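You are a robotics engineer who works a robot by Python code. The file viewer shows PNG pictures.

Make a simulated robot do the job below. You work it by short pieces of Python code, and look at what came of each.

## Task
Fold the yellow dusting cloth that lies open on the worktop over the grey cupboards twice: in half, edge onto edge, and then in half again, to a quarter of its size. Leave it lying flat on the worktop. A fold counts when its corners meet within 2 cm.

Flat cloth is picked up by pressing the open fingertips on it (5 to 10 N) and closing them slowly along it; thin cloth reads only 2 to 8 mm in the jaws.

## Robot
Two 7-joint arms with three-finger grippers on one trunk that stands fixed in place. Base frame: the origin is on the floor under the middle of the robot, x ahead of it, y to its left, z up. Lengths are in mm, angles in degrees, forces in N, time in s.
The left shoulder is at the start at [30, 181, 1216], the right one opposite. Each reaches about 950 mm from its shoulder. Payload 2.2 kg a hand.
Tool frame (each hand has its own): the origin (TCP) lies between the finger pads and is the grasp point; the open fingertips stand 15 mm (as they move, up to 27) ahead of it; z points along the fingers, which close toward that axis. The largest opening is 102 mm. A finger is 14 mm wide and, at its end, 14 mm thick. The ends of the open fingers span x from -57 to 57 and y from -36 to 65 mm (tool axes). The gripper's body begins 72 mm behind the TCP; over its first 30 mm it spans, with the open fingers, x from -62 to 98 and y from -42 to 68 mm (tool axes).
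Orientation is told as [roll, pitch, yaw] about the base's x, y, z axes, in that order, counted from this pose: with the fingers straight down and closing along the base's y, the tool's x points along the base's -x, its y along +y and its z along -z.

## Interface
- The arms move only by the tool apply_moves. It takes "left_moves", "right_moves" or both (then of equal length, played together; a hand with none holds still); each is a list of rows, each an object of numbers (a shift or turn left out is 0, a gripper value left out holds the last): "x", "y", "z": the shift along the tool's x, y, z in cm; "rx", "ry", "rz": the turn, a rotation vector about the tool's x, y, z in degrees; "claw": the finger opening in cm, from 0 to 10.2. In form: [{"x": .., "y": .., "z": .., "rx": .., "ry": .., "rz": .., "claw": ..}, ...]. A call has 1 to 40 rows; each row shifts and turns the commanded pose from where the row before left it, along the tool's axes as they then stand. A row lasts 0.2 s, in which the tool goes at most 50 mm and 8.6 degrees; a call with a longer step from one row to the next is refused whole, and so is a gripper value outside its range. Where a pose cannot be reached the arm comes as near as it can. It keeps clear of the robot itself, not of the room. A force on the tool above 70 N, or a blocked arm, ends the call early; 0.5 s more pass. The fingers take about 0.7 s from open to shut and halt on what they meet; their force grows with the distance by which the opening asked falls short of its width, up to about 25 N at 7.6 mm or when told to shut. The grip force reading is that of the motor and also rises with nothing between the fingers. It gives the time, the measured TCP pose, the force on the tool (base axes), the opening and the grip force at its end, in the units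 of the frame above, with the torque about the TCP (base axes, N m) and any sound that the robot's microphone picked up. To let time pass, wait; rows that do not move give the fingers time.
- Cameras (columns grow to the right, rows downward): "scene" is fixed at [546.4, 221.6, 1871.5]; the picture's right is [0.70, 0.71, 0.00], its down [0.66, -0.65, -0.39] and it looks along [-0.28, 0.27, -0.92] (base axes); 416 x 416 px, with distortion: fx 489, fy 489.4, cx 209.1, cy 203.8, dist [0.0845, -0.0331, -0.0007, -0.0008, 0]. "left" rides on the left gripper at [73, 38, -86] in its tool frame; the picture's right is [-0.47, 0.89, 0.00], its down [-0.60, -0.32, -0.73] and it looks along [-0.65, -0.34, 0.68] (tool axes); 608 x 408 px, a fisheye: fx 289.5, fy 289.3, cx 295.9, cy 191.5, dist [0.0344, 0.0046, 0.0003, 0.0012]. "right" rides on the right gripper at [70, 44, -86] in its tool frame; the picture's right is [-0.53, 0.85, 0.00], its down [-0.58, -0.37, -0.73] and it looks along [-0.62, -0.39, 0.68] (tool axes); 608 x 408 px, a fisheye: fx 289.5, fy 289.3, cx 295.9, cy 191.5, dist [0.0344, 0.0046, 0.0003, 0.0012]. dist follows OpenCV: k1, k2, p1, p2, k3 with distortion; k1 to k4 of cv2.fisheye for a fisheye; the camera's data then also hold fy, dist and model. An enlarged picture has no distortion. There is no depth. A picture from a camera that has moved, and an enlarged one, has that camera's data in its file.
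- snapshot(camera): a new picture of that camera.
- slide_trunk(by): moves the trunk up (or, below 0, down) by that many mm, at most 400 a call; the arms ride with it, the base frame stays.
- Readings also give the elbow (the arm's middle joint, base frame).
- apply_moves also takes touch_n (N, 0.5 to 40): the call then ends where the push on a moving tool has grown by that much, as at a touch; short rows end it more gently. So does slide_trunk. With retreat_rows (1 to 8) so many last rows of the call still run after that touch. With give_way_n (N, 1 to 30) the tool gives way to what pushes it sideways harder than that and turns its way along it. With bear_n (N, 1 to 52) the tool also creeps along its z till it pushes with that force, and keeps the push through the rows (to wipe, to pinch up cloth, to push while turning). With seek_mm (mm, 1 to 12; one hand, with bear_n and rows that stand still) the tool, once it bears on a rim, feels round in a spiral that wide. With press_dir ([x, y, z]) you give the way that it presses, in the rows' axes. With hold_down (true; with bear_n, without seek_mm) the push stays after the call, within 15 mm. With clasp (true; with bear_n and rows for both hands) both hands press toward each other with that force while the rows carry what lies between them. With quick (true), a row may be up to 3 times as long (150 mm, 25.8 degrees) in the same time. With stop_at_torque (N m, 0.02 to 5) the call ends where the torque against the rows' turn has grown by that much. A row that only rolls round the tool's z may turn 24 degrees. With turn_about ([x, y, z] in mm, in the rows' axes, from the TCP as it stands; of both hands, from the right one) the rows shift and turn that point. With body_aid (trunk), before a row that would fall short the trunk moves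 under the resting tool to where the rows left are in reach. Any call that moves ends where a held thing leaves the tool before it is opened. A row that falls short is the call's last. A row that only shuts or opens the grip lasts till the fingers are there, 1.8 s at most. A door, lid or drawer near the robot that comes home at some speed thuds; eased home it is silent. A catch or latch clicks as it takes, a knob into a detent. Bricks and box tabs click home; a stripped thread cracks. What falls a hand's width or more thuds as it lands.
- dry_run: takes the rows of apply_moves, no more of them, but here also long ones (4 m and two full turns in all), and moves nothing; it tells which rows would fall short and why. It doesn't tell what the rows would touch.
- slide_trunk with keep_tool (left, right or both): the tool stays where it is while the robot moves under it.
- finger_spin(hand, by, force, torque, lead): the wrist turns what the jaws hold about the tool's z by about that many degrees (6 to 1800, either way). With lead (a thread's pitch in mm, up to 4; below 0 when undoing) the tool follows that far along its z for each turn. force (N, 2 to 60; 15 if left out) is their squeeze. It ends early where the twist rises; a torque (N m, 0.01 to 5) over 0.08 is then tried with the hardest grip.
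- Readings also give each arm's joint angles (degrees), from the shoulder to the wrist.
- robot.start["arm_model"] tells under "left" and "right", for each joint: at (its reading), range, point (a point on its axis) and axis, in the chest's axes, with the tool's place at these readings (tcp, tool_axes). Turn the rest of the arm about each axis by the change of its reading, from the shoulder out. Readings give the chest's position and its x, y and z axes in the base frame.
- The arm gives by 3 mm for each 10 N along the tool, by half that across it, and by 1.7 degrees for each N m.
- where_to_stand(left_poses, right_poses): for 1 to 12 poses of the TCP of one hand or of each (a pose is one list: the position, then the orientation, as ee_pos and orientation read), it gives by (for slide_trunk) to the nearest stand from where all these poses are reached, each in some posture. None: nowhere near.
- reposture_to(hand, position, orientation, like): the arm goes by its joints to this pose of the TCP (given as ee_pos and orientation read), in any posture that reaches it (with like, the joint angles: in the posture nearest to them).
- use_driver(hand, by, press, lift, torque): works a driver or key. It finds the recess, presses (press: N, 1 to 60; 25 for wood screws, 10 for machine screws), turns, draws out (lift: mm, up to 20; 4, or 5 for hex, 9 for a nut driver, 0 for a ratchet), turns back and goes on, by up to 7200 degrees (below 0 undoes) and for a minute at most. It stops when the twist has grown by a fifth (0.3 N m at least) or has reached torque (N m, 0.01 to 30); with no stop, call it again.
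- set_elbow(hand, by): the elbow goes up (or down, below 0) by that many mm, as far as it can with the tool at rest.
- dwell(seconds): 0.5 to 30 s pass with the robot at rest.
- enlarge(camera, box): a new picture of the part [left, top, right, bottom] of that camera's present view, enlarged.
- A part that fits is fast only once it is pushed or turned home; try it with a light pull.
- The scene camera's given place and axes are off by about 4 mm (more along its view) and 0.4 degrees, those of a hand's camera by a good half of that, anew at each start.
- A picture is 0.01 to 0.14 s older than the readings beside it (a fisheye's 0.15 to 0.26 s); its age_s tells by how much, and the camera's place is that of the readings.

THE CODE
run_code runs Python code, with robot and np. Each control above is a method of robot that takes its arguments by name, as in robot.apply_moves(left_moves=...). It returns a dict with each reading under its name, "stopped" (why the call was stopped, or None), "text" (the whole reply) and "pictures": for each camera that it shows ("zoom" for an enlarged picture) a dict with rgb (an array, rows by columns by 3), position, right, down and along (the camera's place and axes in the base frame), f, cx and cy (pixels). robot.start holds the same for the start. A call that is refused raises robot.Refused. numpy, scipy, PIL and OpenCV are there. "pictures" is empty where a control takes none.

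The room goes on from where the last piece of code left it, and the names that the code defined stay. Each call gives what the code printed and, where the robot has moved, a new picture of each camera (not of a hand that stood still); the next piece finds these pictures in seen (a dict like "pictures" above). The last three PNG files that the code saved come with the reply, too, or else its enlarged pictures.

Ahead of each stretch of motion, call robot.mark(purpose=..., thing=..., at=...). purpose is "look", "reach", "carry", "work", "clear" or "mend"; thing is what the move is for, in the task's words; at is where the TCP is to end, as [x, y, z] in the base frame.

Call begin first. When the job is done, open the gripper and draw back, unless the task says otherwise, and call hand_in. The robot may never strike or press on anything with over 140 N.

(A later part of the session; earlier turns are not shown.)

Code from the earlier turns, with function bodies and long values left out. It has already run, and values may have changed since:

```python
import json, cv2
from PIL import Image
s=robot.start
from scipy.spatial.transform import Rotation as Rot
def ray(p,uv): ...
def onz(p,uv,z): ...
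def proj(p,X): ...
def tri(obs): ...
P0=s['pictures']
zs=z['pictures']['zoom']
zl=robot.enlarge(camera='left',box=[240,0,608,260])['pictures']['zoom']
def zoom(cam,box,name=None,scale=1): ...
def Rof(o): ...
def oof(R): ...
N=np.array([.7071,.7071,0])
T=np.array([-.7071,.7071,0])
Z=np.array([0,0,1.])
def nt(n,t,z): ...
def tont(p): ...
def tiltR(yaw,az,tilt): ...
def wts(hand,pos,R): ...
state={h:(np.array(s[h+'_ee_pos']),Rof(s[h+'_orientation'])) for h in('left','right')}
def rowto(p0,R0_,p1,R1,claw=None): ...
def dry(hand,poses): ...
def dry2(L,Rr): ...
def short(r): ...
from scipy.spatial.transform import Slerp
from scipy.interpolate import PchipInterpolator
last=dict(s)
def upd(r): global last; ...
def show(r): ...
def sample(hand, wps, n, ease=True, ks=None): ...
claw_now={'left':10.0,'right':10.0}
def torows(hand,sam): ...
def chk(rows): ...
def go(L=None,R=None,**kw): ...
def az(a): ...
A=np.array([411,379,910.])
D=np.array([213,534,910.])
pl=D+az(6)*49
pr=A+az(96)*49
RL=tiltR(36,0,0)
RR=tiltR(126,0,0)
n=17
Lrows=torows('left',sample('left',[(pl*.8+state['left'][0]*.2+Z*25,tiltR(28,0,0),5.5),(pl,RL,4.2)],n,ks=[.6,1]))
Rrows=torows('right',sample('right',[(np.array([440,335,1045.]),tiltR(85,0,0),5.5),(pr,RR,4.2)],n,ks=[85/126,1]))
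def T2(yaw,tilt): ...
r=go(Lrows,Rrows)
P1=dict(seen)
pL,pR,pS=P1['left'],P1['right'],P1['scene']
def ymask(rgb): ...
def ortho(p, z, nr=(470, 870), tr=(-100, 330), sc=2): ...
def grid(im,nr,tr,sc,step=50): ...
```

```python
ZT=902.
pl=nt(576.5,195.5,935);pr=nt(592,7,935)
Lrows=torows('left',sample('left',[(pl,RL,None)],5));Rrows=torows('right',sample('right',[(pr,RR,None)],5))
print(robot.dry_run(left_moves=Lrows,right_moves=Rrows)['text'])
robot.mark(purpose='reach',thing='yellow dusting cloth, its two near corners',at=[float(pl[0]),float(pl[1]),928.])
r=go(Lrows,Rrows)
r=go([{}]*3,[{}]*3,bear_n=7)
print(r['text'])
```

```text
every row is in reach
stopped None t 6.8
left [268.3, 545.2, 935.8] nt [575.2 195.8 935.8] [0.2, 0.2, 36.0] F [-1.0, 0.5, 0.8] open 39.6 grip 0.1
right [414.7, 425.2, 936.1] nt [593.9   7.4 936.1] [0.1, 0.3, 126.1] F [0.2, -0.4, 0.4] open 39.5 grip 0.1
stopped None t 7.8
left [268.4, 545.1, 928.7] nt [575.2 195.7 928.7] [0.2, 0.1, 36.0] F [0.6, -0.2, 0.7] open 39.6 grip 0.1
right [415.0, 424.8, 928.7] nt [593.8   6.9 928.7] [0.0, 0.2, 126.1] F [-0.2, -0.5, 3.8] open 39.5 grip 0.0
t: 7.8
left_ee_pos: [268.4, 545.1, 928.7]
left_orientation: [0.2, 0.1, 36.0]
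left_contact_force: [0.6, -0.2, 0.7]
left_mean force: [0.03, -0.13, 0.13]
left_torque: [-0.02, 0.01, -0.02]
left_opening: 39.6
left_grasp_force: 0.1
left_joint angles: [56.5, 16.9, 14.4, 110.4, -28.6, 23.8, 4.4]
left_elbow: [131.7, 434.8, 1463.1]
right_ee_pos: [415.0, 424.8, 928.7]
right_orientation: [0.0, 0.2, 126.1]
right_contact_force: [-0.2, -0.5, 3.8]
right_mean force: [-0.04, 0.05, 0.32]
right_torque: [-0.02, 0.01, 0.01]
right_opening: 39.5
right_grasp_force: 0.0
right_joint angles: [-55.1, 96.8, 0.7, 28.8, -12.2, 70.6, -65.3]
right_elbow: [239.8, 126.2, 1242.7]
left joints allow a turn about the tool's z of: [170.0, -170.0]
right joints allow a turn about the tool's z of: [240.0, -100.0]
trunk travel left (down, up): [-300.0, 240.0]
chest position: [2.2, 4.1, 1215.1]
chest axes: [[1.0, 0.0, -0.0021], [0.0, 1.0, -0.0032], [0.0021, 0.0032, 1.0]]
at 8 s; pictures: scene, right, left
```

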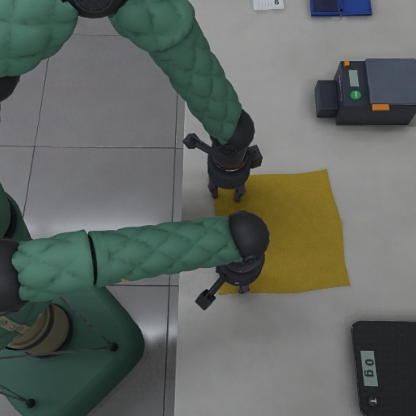

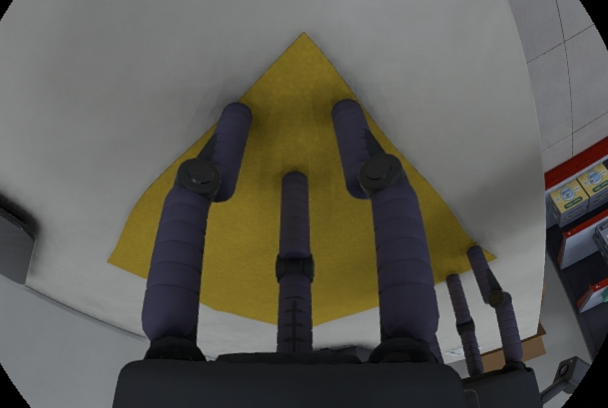

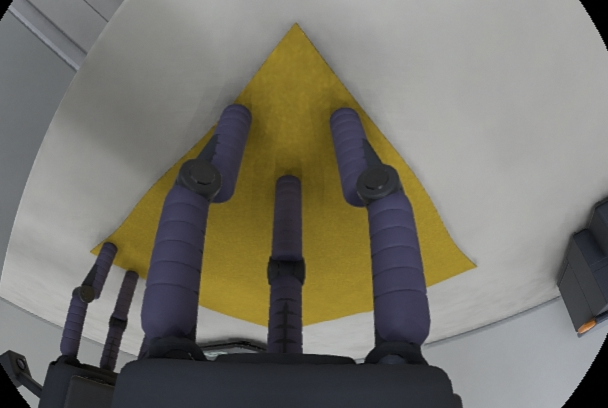

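```python
robot.mark(purpose='work',thing='yellow dusting cloth: pinch up its two near corners',at=[276.,538.,927.])
def pinchrows(hand,shift,w0,n=10,pre=5,post=2):
    R=state[hand][1];d=R.T@np.array(shift)/10/n
    rows=[{} for _ in range(pre)]
    for i in range(n): rows.append(dict(x=float(d[0]),y=float(d[1]),claw=float(max(0,w0*(1-(i+1)/n)))))
    return rows+[{} for _ in range(post)]
r=go(pinchrows('left',-T*10,4.2),pinchrows('right',T*10,4.2),bear_n=7)
print(r['text'])
```

```text
stopped None t 11.4
left [277.7, 539.9, 926.4] nt [578.1 185.4 926.4] [-0.1, -0.1, 36.0] F [-1.4, 1.2, 7.7] open 2.4 grip 25.1
right [408.2, 431.7, 926.8] nt [593.9  16.6 926.8] [-0.2, 0.3, 126.0] F [0.4, -0.4, 7.7] open 4.1 grip 8.1
t: 11.4
left_ee_pos: [277.7, 539.9, 926.4]
left_orientation: [-0.1, -0.1, 36.0]
left_contact_force: [-1.4, 1.2, 7.7]
left_mean force: [-1.08, 0.92, 6.13]
left_torque: [0.06, 0.09, 0.01]
left_opening: 2.4
left_grasp_force: 25.1
left_joint angles: [55.3, 17.2, 14.8, 110.1, -29.1, 23.6, 6.0]
left_elbow: [134.3, 435.2, 1459.6]
right_ee_pos: [408.2, 431.7, 926.8]
right_orientation: [-0.2, 0.3, 126.0]
right_contact_force: [0.4, -0.4, 7.7]
right_mean force: [0.91, -0.77, 6.6]
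right_torque: [-0.03, -0.02, 0.04]
right_opening: 4.1
right_grasp_force: 8.1
right_joint angles: [-55.9, 99.0, -0.5, 26.8, -12.0, 71.7, -64.6]
right_elbow: [234.9, 135.0, 1231.2]
left joints allow a turn about the tool's z of: [180.0, -170.0]
right joints allow a turn about the tool's z of: [240.0, -100.0]
trunk travel left (down, up): [-300.0, 240.0]
chest position: [2.5, 3.8, 1214.8]
chest axes: [[1.0, 0.0, -0.0018], [0.0, 1.0, -0.0027], [0.0018, 0.0027, 1.0]]
at 11 s; pictures: scene, right, left
```

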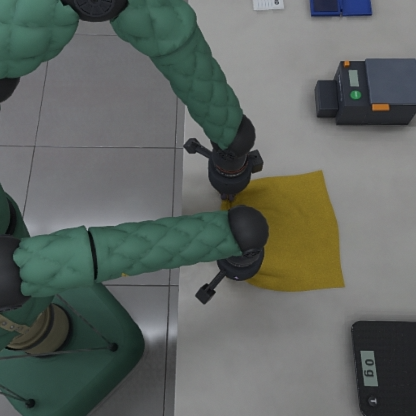

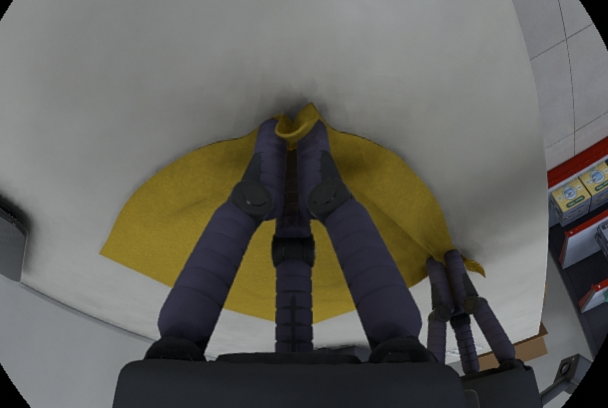

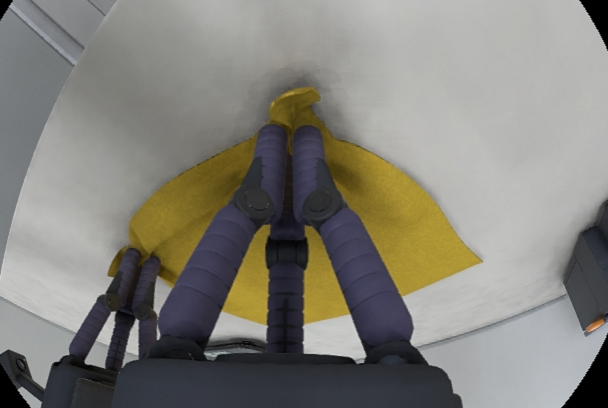

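```python
a=zoom('left',[230,50,360,180],'a.png');b=zoom('right',[230,60,360,190],'b.png');c=zoom('scene',[190,140,380,330],'c.png',2)
```

```text
at 11 s; pictures: a.png, b.png, c.png
```

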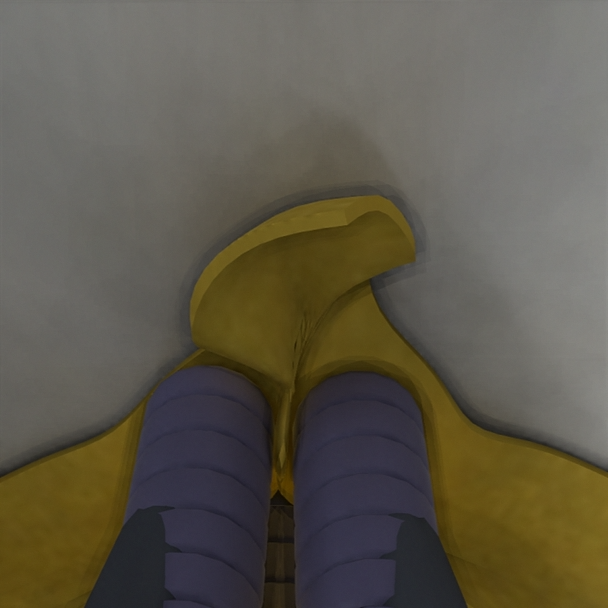

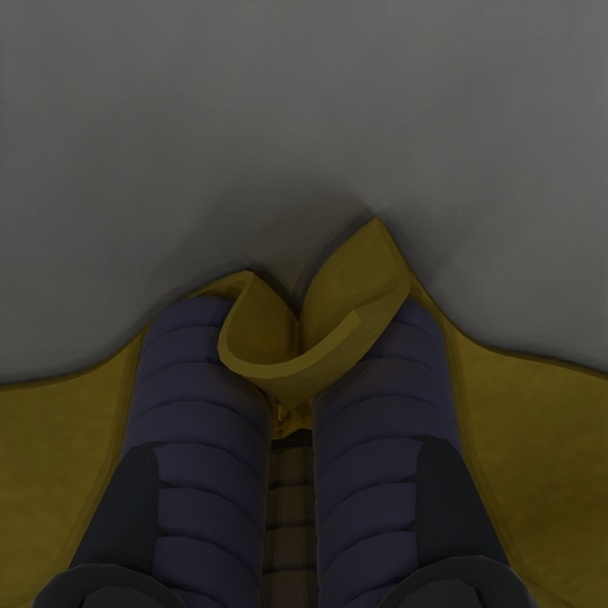

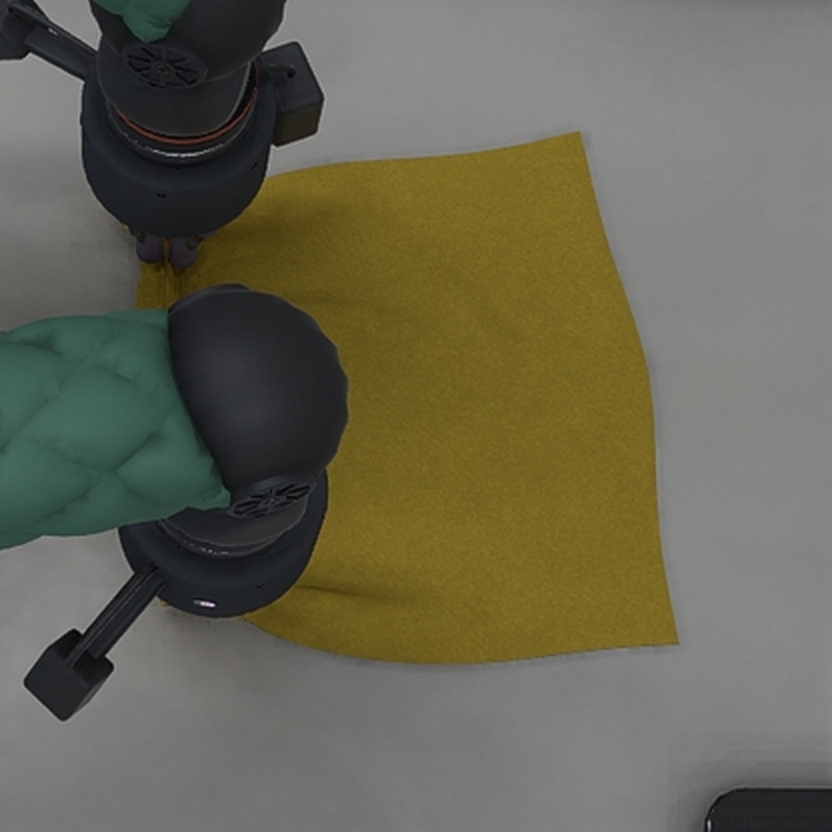

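```python
W=166
tc=0
RL=tiltR(36,0,0);RR=tiltR(126,0,0)
Lw=[(nt(572,183,965),RL,None),(nt(545,140,1060),RL,None),(nt(505,tc+W/2,1152),RL,None)]
Rw=[(nt(585,16,965),RR,None),(nt(550,-26,1060),RR,None),(nt(505,tc-W/2,1152),RR,None)]
Lrows=torows('left',sample('left',Lw,14,ks=[.22,.6,1]));Rrows=torows('right',sample('right',Rw,14,ks=[.22,.6,1]))
print(chk(Lrows),chk(Rrows));d=robot.dry_run(left_moves=Lrows,right_moves=Rrows);print(d['text'])
if d['every row is in reach']:
    robot.mark(purpose='work',thing='yellow dusting cloth: first fold, lift by the near corners',at=Lw[-1][0].round(0).tolist())
    r=go(Lrows,Rrows)
```

```text
(np.float64(24.4), np.float64(0.1)) (np.float64(24.9), np.float64(0.1))
every row is in reach
at 11 s; pictures: scene
```

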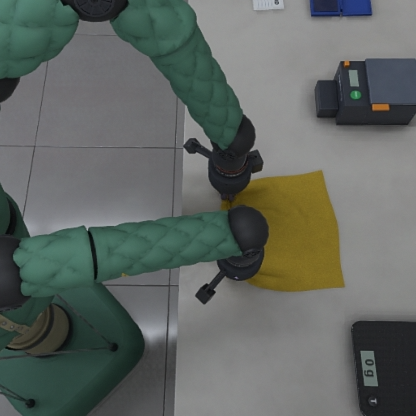

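```python
print(repr(d['every row is in reach']))
def ok(d): return d['text'].startswith('every row')
robot.mark(purpose='work',thing='yellow dusting cloth: first fold, lift by the near corners',at=Lw[-1][0].round(0).tolist())
r=go(Lrows,Rrows)
```

```text
''
stopped None t 14.7
left [297.7, 415.2, 1149.0] nt [ 504.1   83.1 1149. ] [-0.1, 0.1, 36.0] F [-0.6, 0.7, -0.3] open 2.4 grip 25.2
right [415.7, 299.6, 1149.4] nt [ 505.8  -82.1 1149.4] [0.2, 0.3, 126.2] F [0.3, -0.4, -0.2] open 2.6 grip 24.7
at 15 s; pictures: scene, right, left
```

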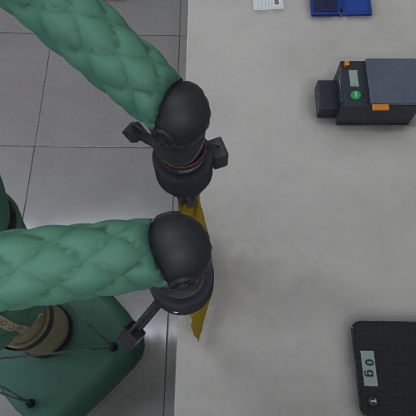

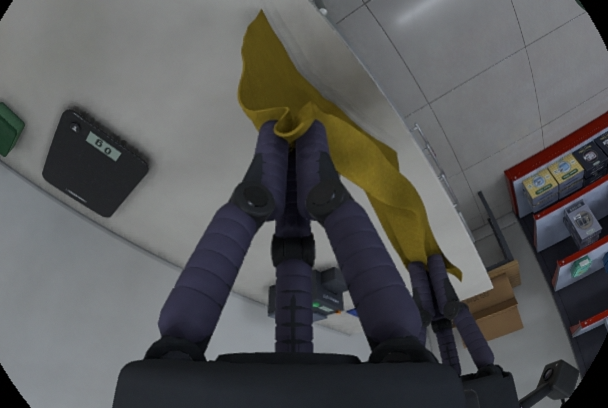

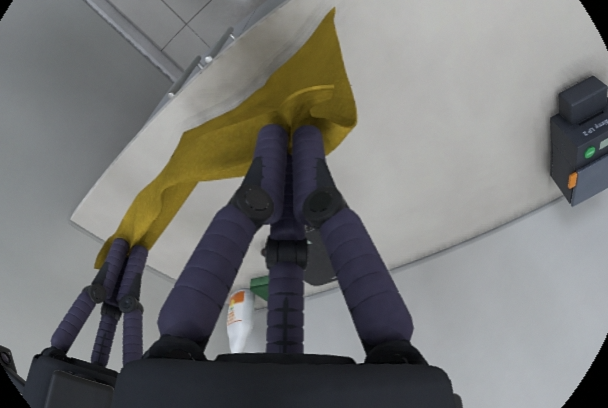

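```python
P2=dict(seen);pL,pR,pS=P2['left'],P2['right'],P2['scene']
X,e=tri([(pR,(262,9)),(pL,(184,131))]);print('B',tont(X),e, proj(pS,X))
X,e=tri([(pL,(335,6)),(pR,(397,152))]);print('C',tont(X),e)
print('table edge',tont(onz(pR,[(400,112),(490,293),(320,12)],ZT-2)).round(0),tont(onz(pL,[(70,217),(270,12)],ZT-2)).round(0))
a=zoom('left',[80,0,400,300],'a.png',1.5);b=zoom('right',[200,0,500,300],'b.png',1.5)
```

```text
B [ 518.54764262 -122.43084975  916.14001404] [np.float64(0.27403312867726604), np.float64(0.2740331286772885)] [[196.39017714 348.69863166]]
C [505.00350525 130.14166747 929.91657278] [np.float64(0.41112843529775533), np.float64(0.41112843529761955)]
table edge [[ 473.   96.  900.]
 [ 505. 1001.  900.]
 [ 476.  -77.  900.]] [[ 476. -565.  900.]
 [ 475.   68.  900.]]
at 17 s; pictures: a.png, b.png
```

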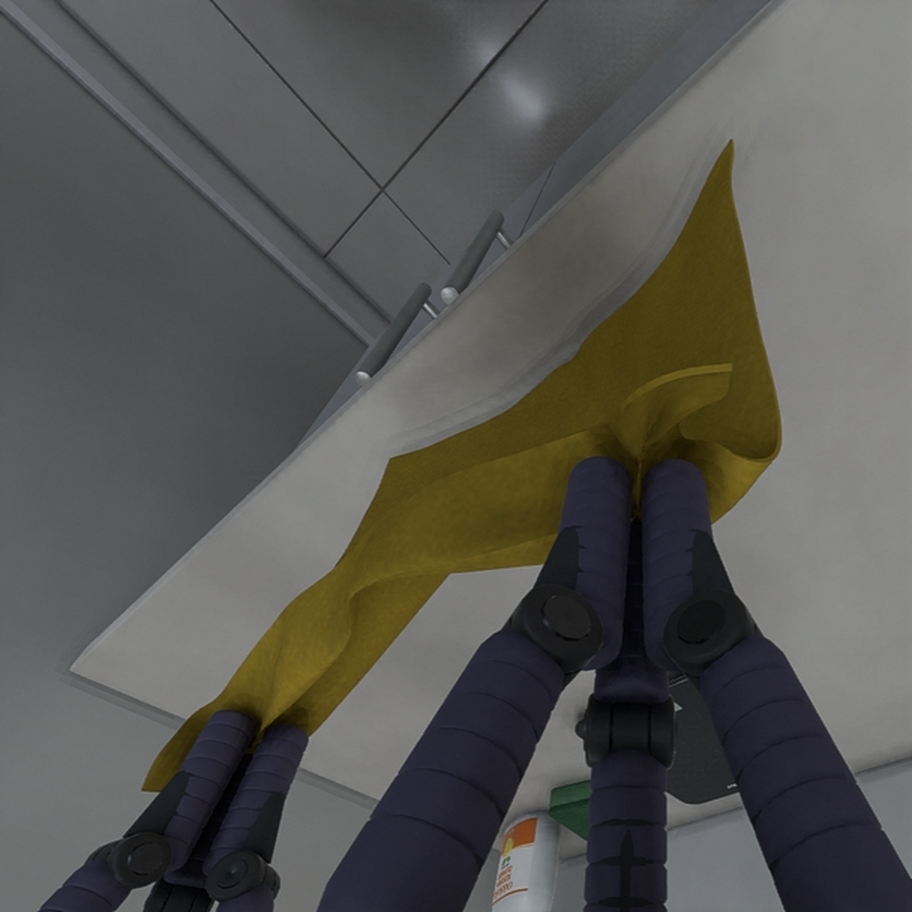

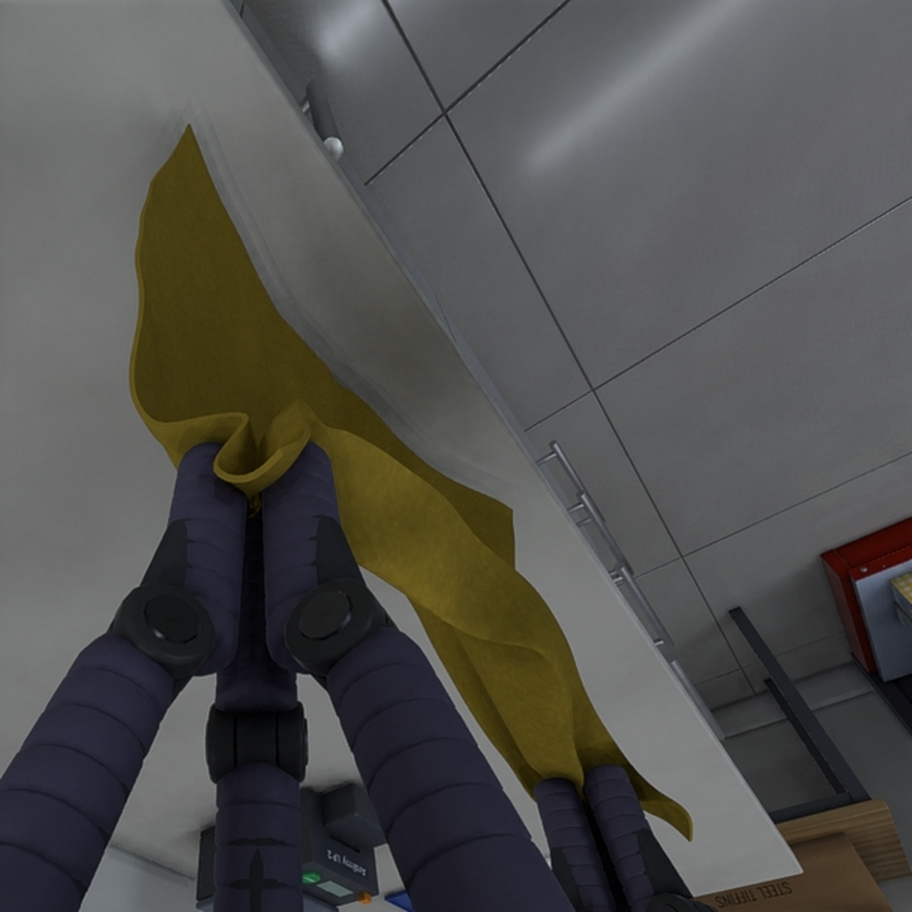

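```python
def tip(n,t,h,R): return nt(n,t,ZT+h)-25*R[:,2]
def wp(n,t,h,yaw,tilt=0,claw=None,taz=45):
    R=tiltR(yaw,taz,tilt);return (tip(n,t,h,R),R,claw)
Lw=[wp(530,83,204,36),wp(600,83,145,36),wp(680,83,80,36)]
Rw=[wp(530,-83,209,126,3),wp(600,-83,150,126,12),wp(680,-83,84,126,22)]
Lrows=torows('left',sample('left',Lw,14,ks=[.16,.56,1]));Rrows=torows('right',sample('right',Rw,14,ks=[.16,.56,1]))
print(chk(Lrows),chk(Rrows));d=robot.dry_run(left_moves=Lrows,right_moves=Rrows);print(d['text'])
if ok(d):
    robot.mark(purpose='work',thing='yellow dusting cloth: first fold, lay the lower half down',at=Lw[-1][0].round(0).tolist())
    r=go(Lrows,Rrows)
```

```text
(np.float64(18.5), np.float64(0.1)) (np.float64(18.4), np.float64(1.8))
every row is in reach
stopped None t 20.8
left [421.4, 539.3, 1007.4] nt [ 679.3   83.4 1007.4] [-0.1, 0.0, 36.0] F [0.2, 0.5, -0.4] open 2.4 grip 25.0
right [531.6, 414.0, 1007.7] nt [ 668.6  -83.2 1007.7] [-22.0, -3.4, 126.5] F [0.1, 0.0, -0.2] open 2.6 grip 24.9
at 21 s; pictures: scene, right, left
```

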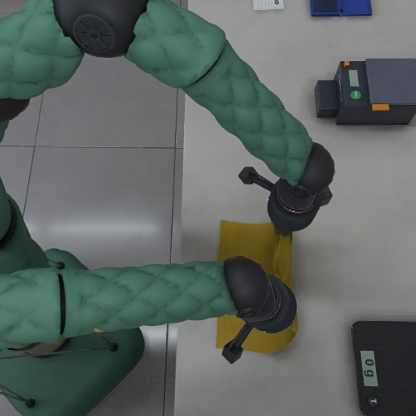

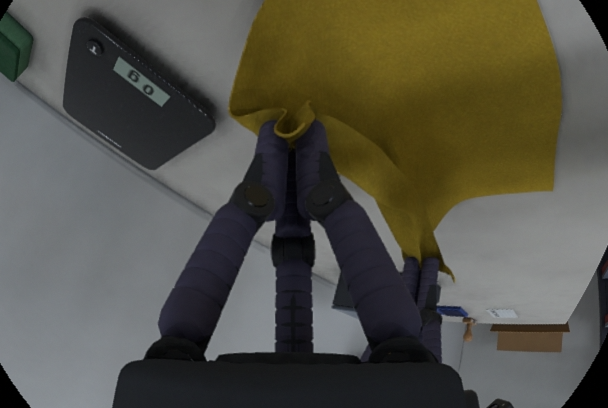

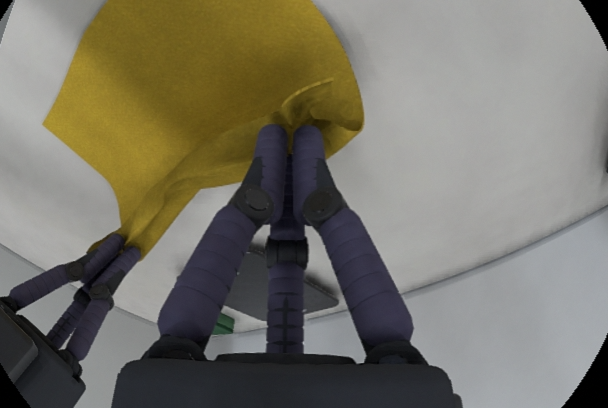

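```python
P3=dict(seen);pL,pR,pS=P3['left'],P3['right'],P3['scene']
print('B left cam',tont(onz(pL,[(43,124)],ZT)))
print('C right cam',tont(onz(pR,[(553.5,191)],ZT)))
c=zoom('scene',[190,200,350,360],'c.png',2)
SO=np.array([-3,-12.5,0])
print('scene',tont(onz(pS,[(216.5,347.5),(220.5,221)],ZT))+SO)
def ov(ps,nr=(470,770),tr=(-180,180),sc=2,z=None):
    ims=[]
    for p in ps:
        q=dict(p)
        if abs(p['position'][2]-1871.5)<1: q['position']=p['position']+nt(*SO)
        ims.append(grid(ortho(q,ZT if z is None else z,nr,tr,sc),nr,tr,sc))
    return np.hstack(ims)
Image.fromarray(ov([pL,pR,c])).save('o.png')
```

```text
B left cam [[ 554.80528192 -130.32389475  902.        ]]
C right cam [[564.43078258 134.35329852 902.        ]]
scene [[ 553.39541849 -130.9517166   902.        ]
 [ 561.59326027  126.11032098  902.        ]]
at 21 s; pictures: c.png, o.png
```

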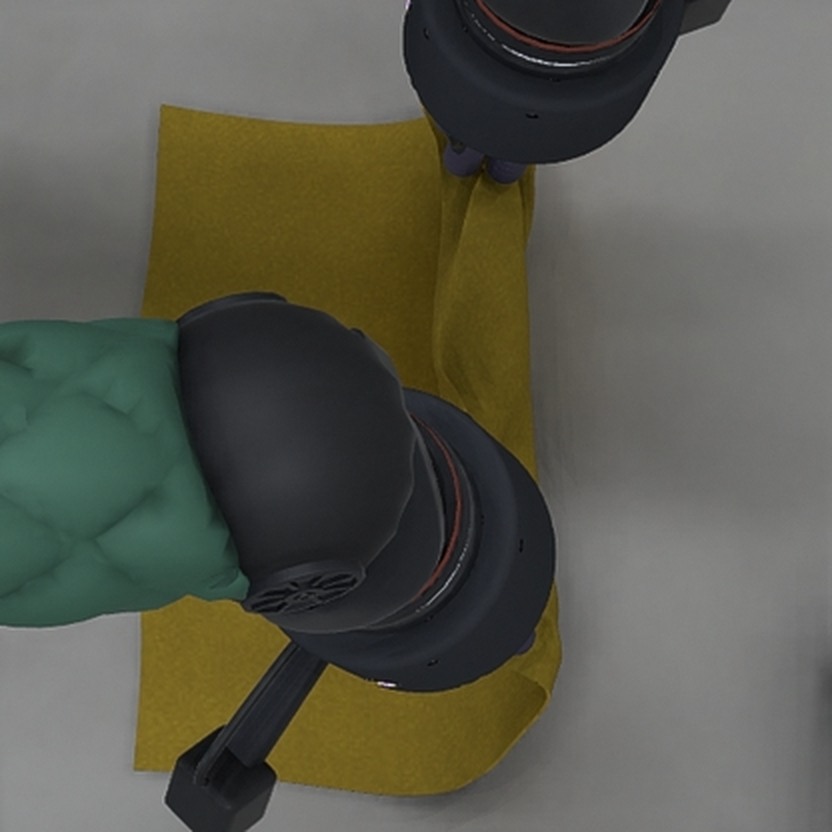

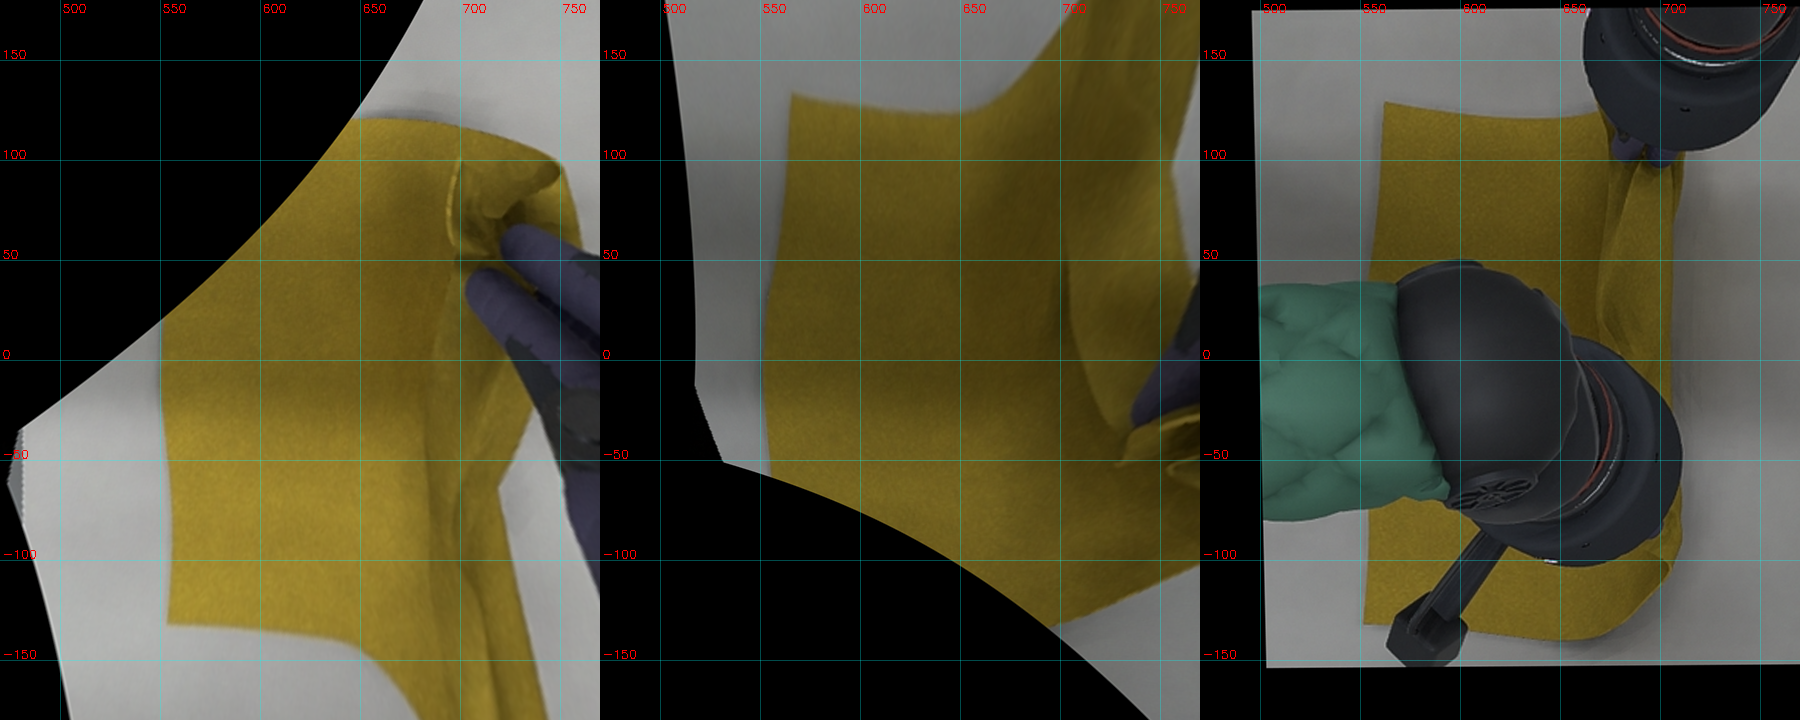

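```python
Lw=[wp(648,84,68,36),wp(622,85,44,36),wp(610,85,22,36)]
Rw=[wp(642,-83,72,126,13),wp(612,-82,46,126,5),wp(597,-82,22,126,0)]
Lrows=torows('left',sample('left',Lw,10,ks=[.36,.72,1]));Rrows=torows('right',sample('right',Rw,10,ks=[.36,.72,1]))
print(chk(Lrows),chk(Rrows));d=robot.dry_run(left_moves=Lrows,right_moves=Rrows);print(d['text'])
if ok(d):
    robot.mark(purpose='work',thing='yellow dusting cloth: first fold, bring the held edge onto the lower edge',at=wp(612,85,4,36)[0].round(0).tolist())
    r=go(Lrows,Rrows)
    a=zoom('left',[60,0,460,300],'a.png',1.5);b=zoom('right',[150,0,550,300],'b.png',1.5);c=zoom('scene',[190,200,350,360],'c.png',2)
```

```text
(np.float64(11.7), np.float64(0.0)) (np.float64(12.4), np.float64(2.9))
every row is in reach
stopped None t 23.3
left [370.7, 491.4, 949.3] nt [609.6  85.3 949.3] [0.3, 0.1, 36.0] F [-0.9, 0.3, 0.1] open 2.4 grip 24.8
right [480.4, 364.5, 950.6] nt [597.4 -82.  950.6] [0.4, -0.1, 125.8] F [0.4, 0.8, -0.2] open 2.6 grip 24.1
at 23 s; pictures: scene, right, left, a.png, b.png, c.png
```

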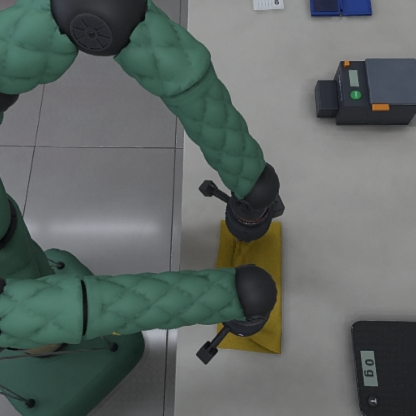

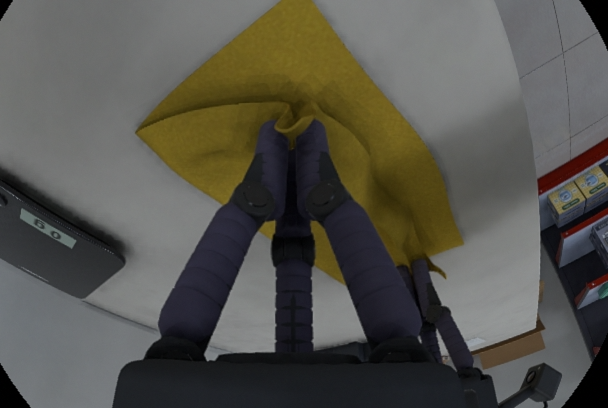

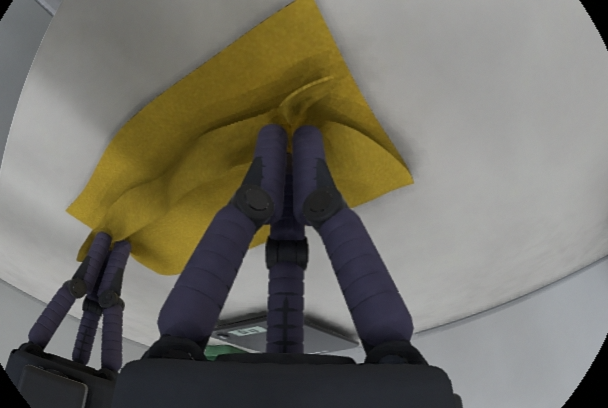

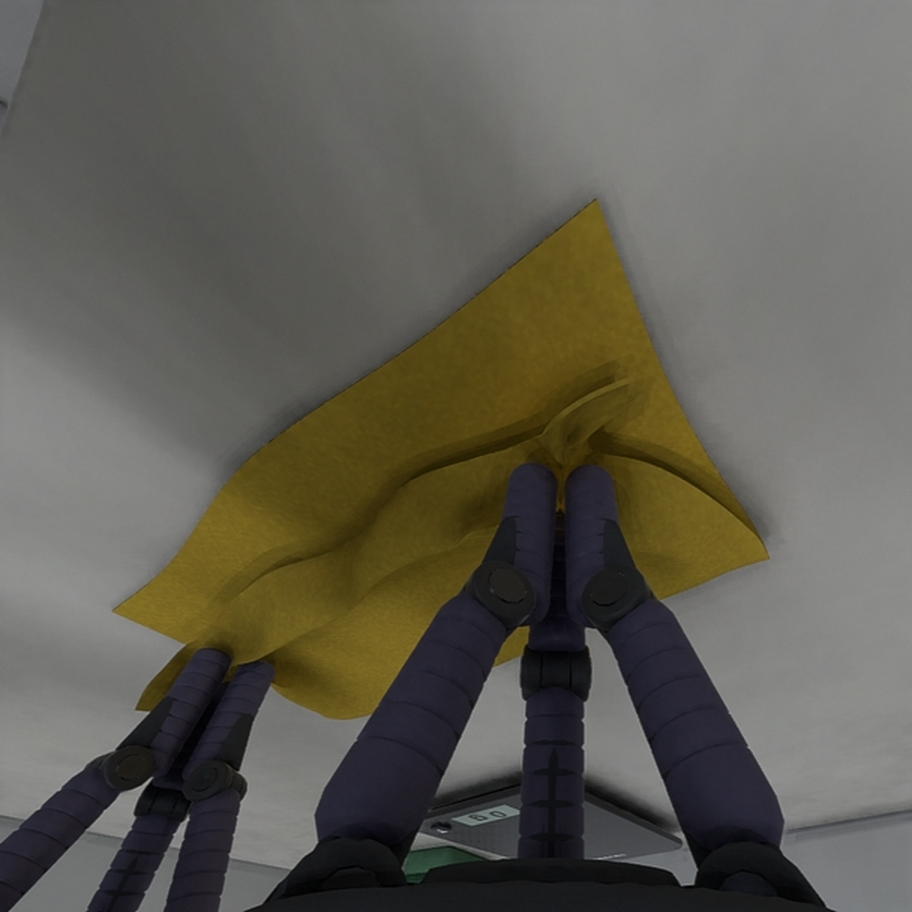

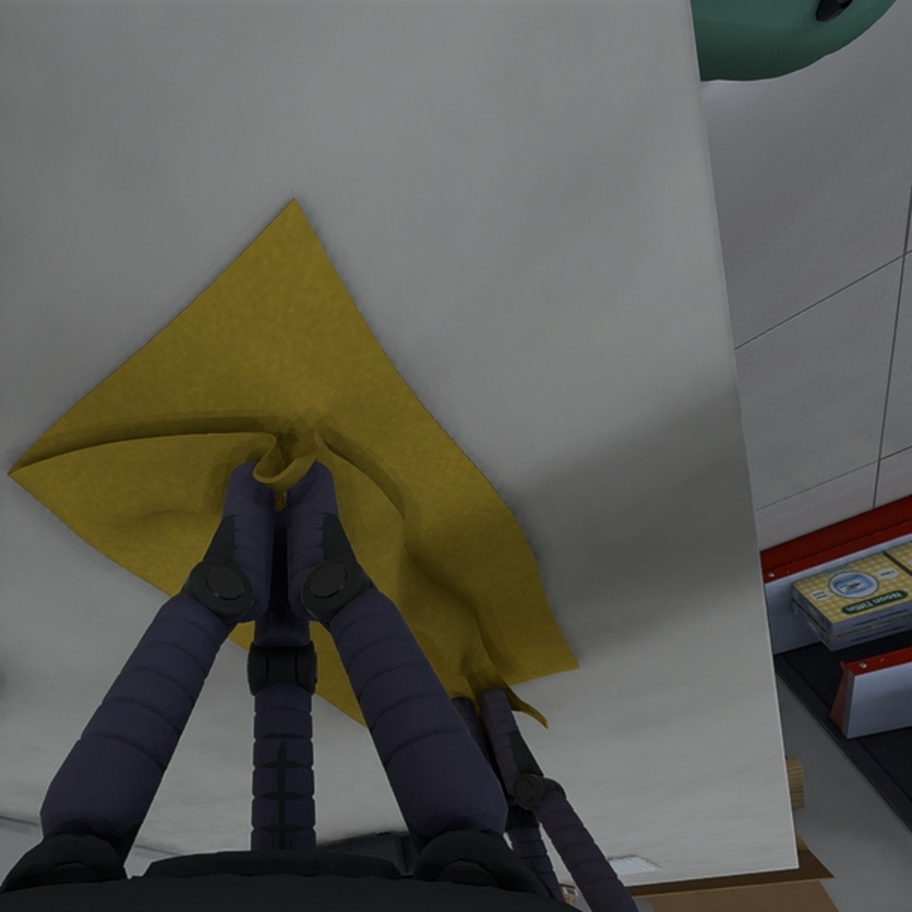

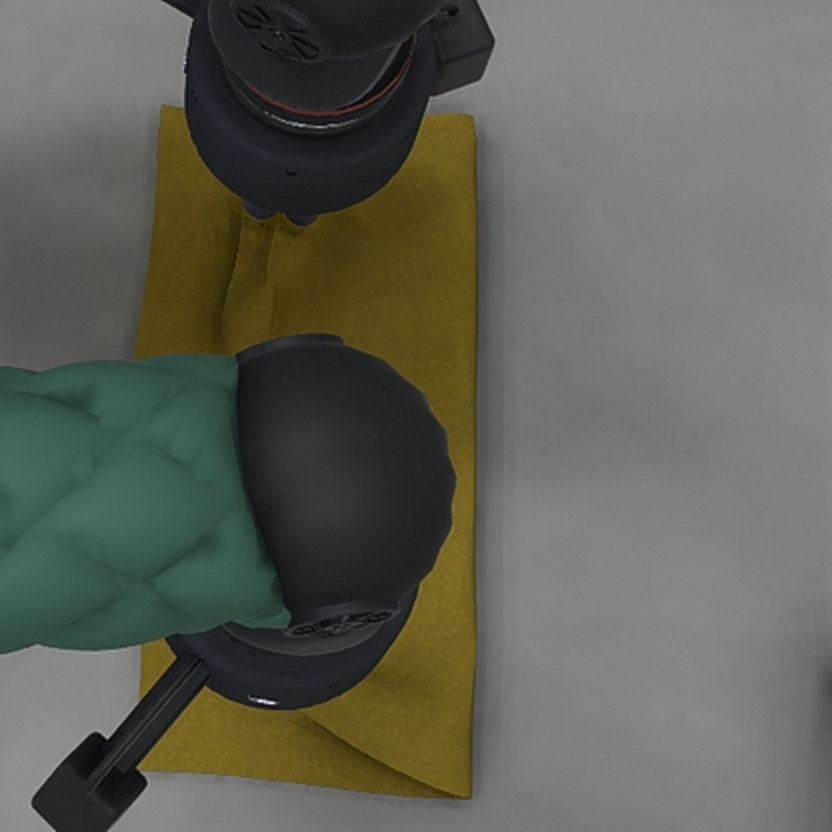

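```python
print(tont(onz(c,[(135/2,770/2),(162/2,105/2),(471/2,798/2),(473/2,114/2)],ZT+2))+SO)
Lw=[(nt(611,85,931),RL,None)];Rw=[(nt(596,-82,931),RR,None)]
robot.mark(purpose='work',thing='yellow dusting cloth: first fold, set the corners down and spread them',at=nt(606,95,930).round(0).tolist())
r=go(torows('left',sample('left',Lw,3)),torows('right',sample('right',Rw,3)))
def openrows(hand,shift,w1,n=8,pre=3,post=1):
    R=state[hand][1];d=R.T@np.array(shift)/10/n
    rows=[{} for _ in range(pre)]
    for i in range(n): rows.append(dict(x=float(d[0]),y=float(d[1]),claw=float(0.3+(w1-0.3)*(i+1)/n)))
    return rows+[{} for _ in range(post)]
r=go(openrows('left',T*11-N*5,4.2),openrows('right',-T*11-N*5,4.2),bear_n=2)
a=zoom('left',[60,0,460,300],'a.png',1.5);b=zoom('right',[150,0,550,300],'b.png',1.5);c=zoom('scene',[190,200,350,360],'c.png',2)
```

```text
[[ 552.198732   -132.3265079   904.        ]
 [ 562.69290801  127.88221932  904.        ]
 [ 674.54844397 -141.30722212  904.        ]
 [ 688.4635255   124.87673329  904.        ]]
stopped None t 24.5
left [372.0, 491.8, 931.6] nt [610.8  84.7 931.6] [0.0, -0.4, 36.0] F [0.0, 0.0, 0.2] open 2.4 grip 25.1
right [478.5, 364.5, 929.8] nt [596.1 -80.6 929.8] [-0.1, -0.3, 126.4] F [-0.2, 0.2, 0.2] open 2.6 grip 24.9
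stopped None t 27.2
left [360.8, 495.6, 931.7] nt [605.6  95.3 931.7] [-0.1, -0.1, 35.9] F [1.0, -0.2, 1.5] open 39.9 grip 0.1
right [483.4, 352.5, 931.1] nt [591.1 -92.6 931.1] [0.1, -0.2, 126.5] F [-0.2, 1.8, 3.3] open 39.4 grip 0.1
at 27 s; pictures: scene, right, left, a.png, b.png, c.png
```

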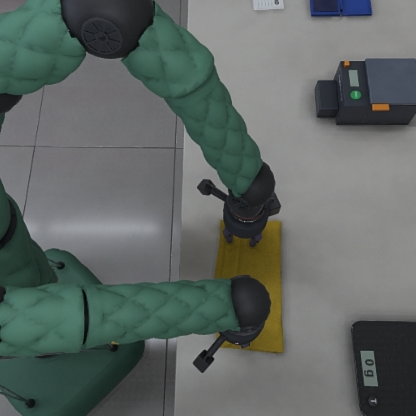

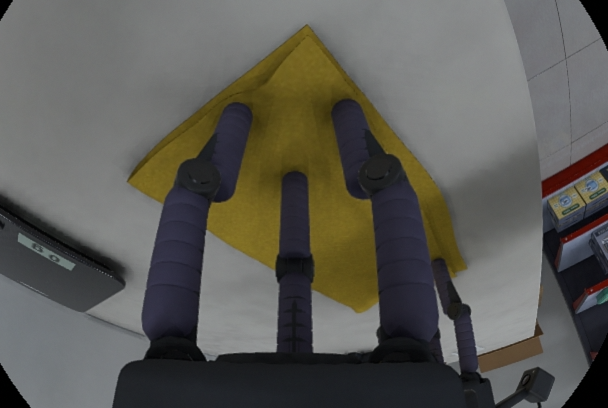

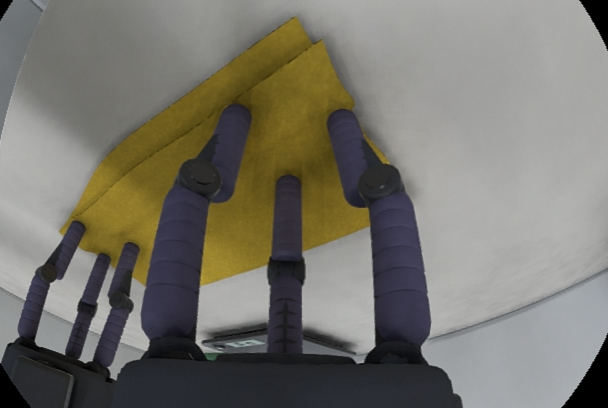

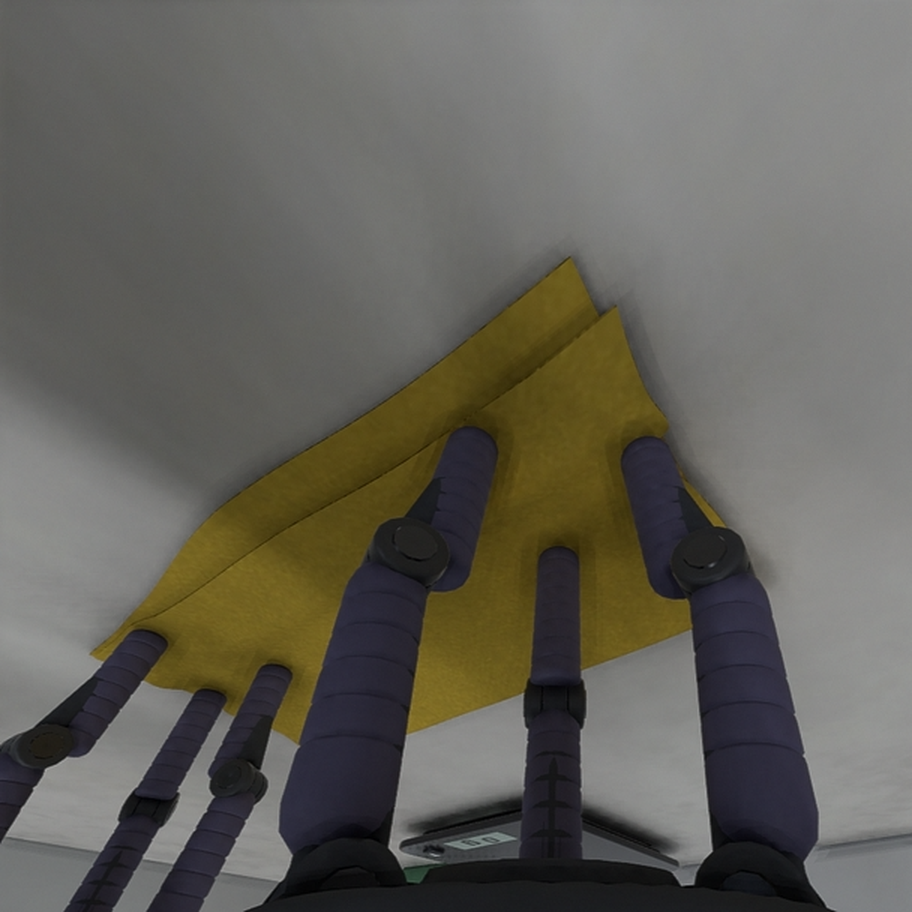

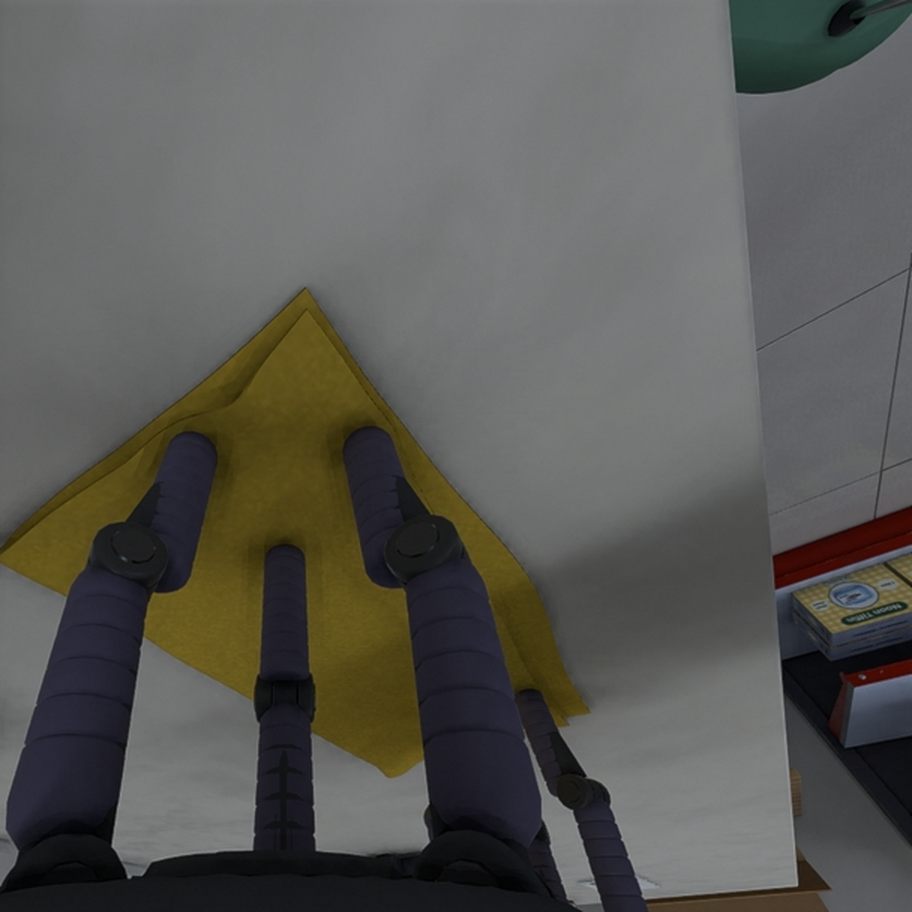

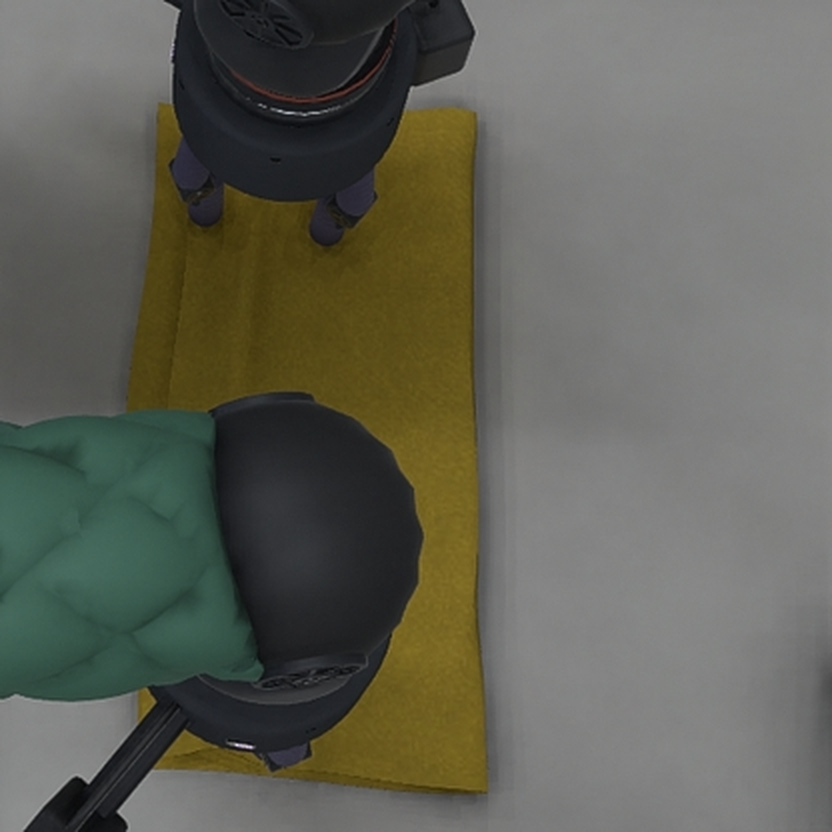

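```python
print('left lower/upper',tont(onz(a,[(570/1.5,256/1.5)],ZT)),tont(onz(a,[(616/1.5,305/1.5)],ZT+2)))
print('right lower/upper',tont(onz(b,[(305/1.5,287/1.5)],ZT)),tont(onz(b,[(307/1.5,309/1.5)],ZT+2)))
Image.fromarray(ov([a,b,c],nr=(520,720),tr=(-160,160),sc=3,z=ZT+1)).save('o.png')
```

```text
left lower/upper [[561.39138789 129.84503592 902.        ]] [[574.43047053 132.77286143 904.        ]]
right lower/upper [[ 554.40246134 -130.49647128  902.        ]] [[ 556.47179694 -127.35649927  904.        ]]
at 27 s; pictures: o.png
```

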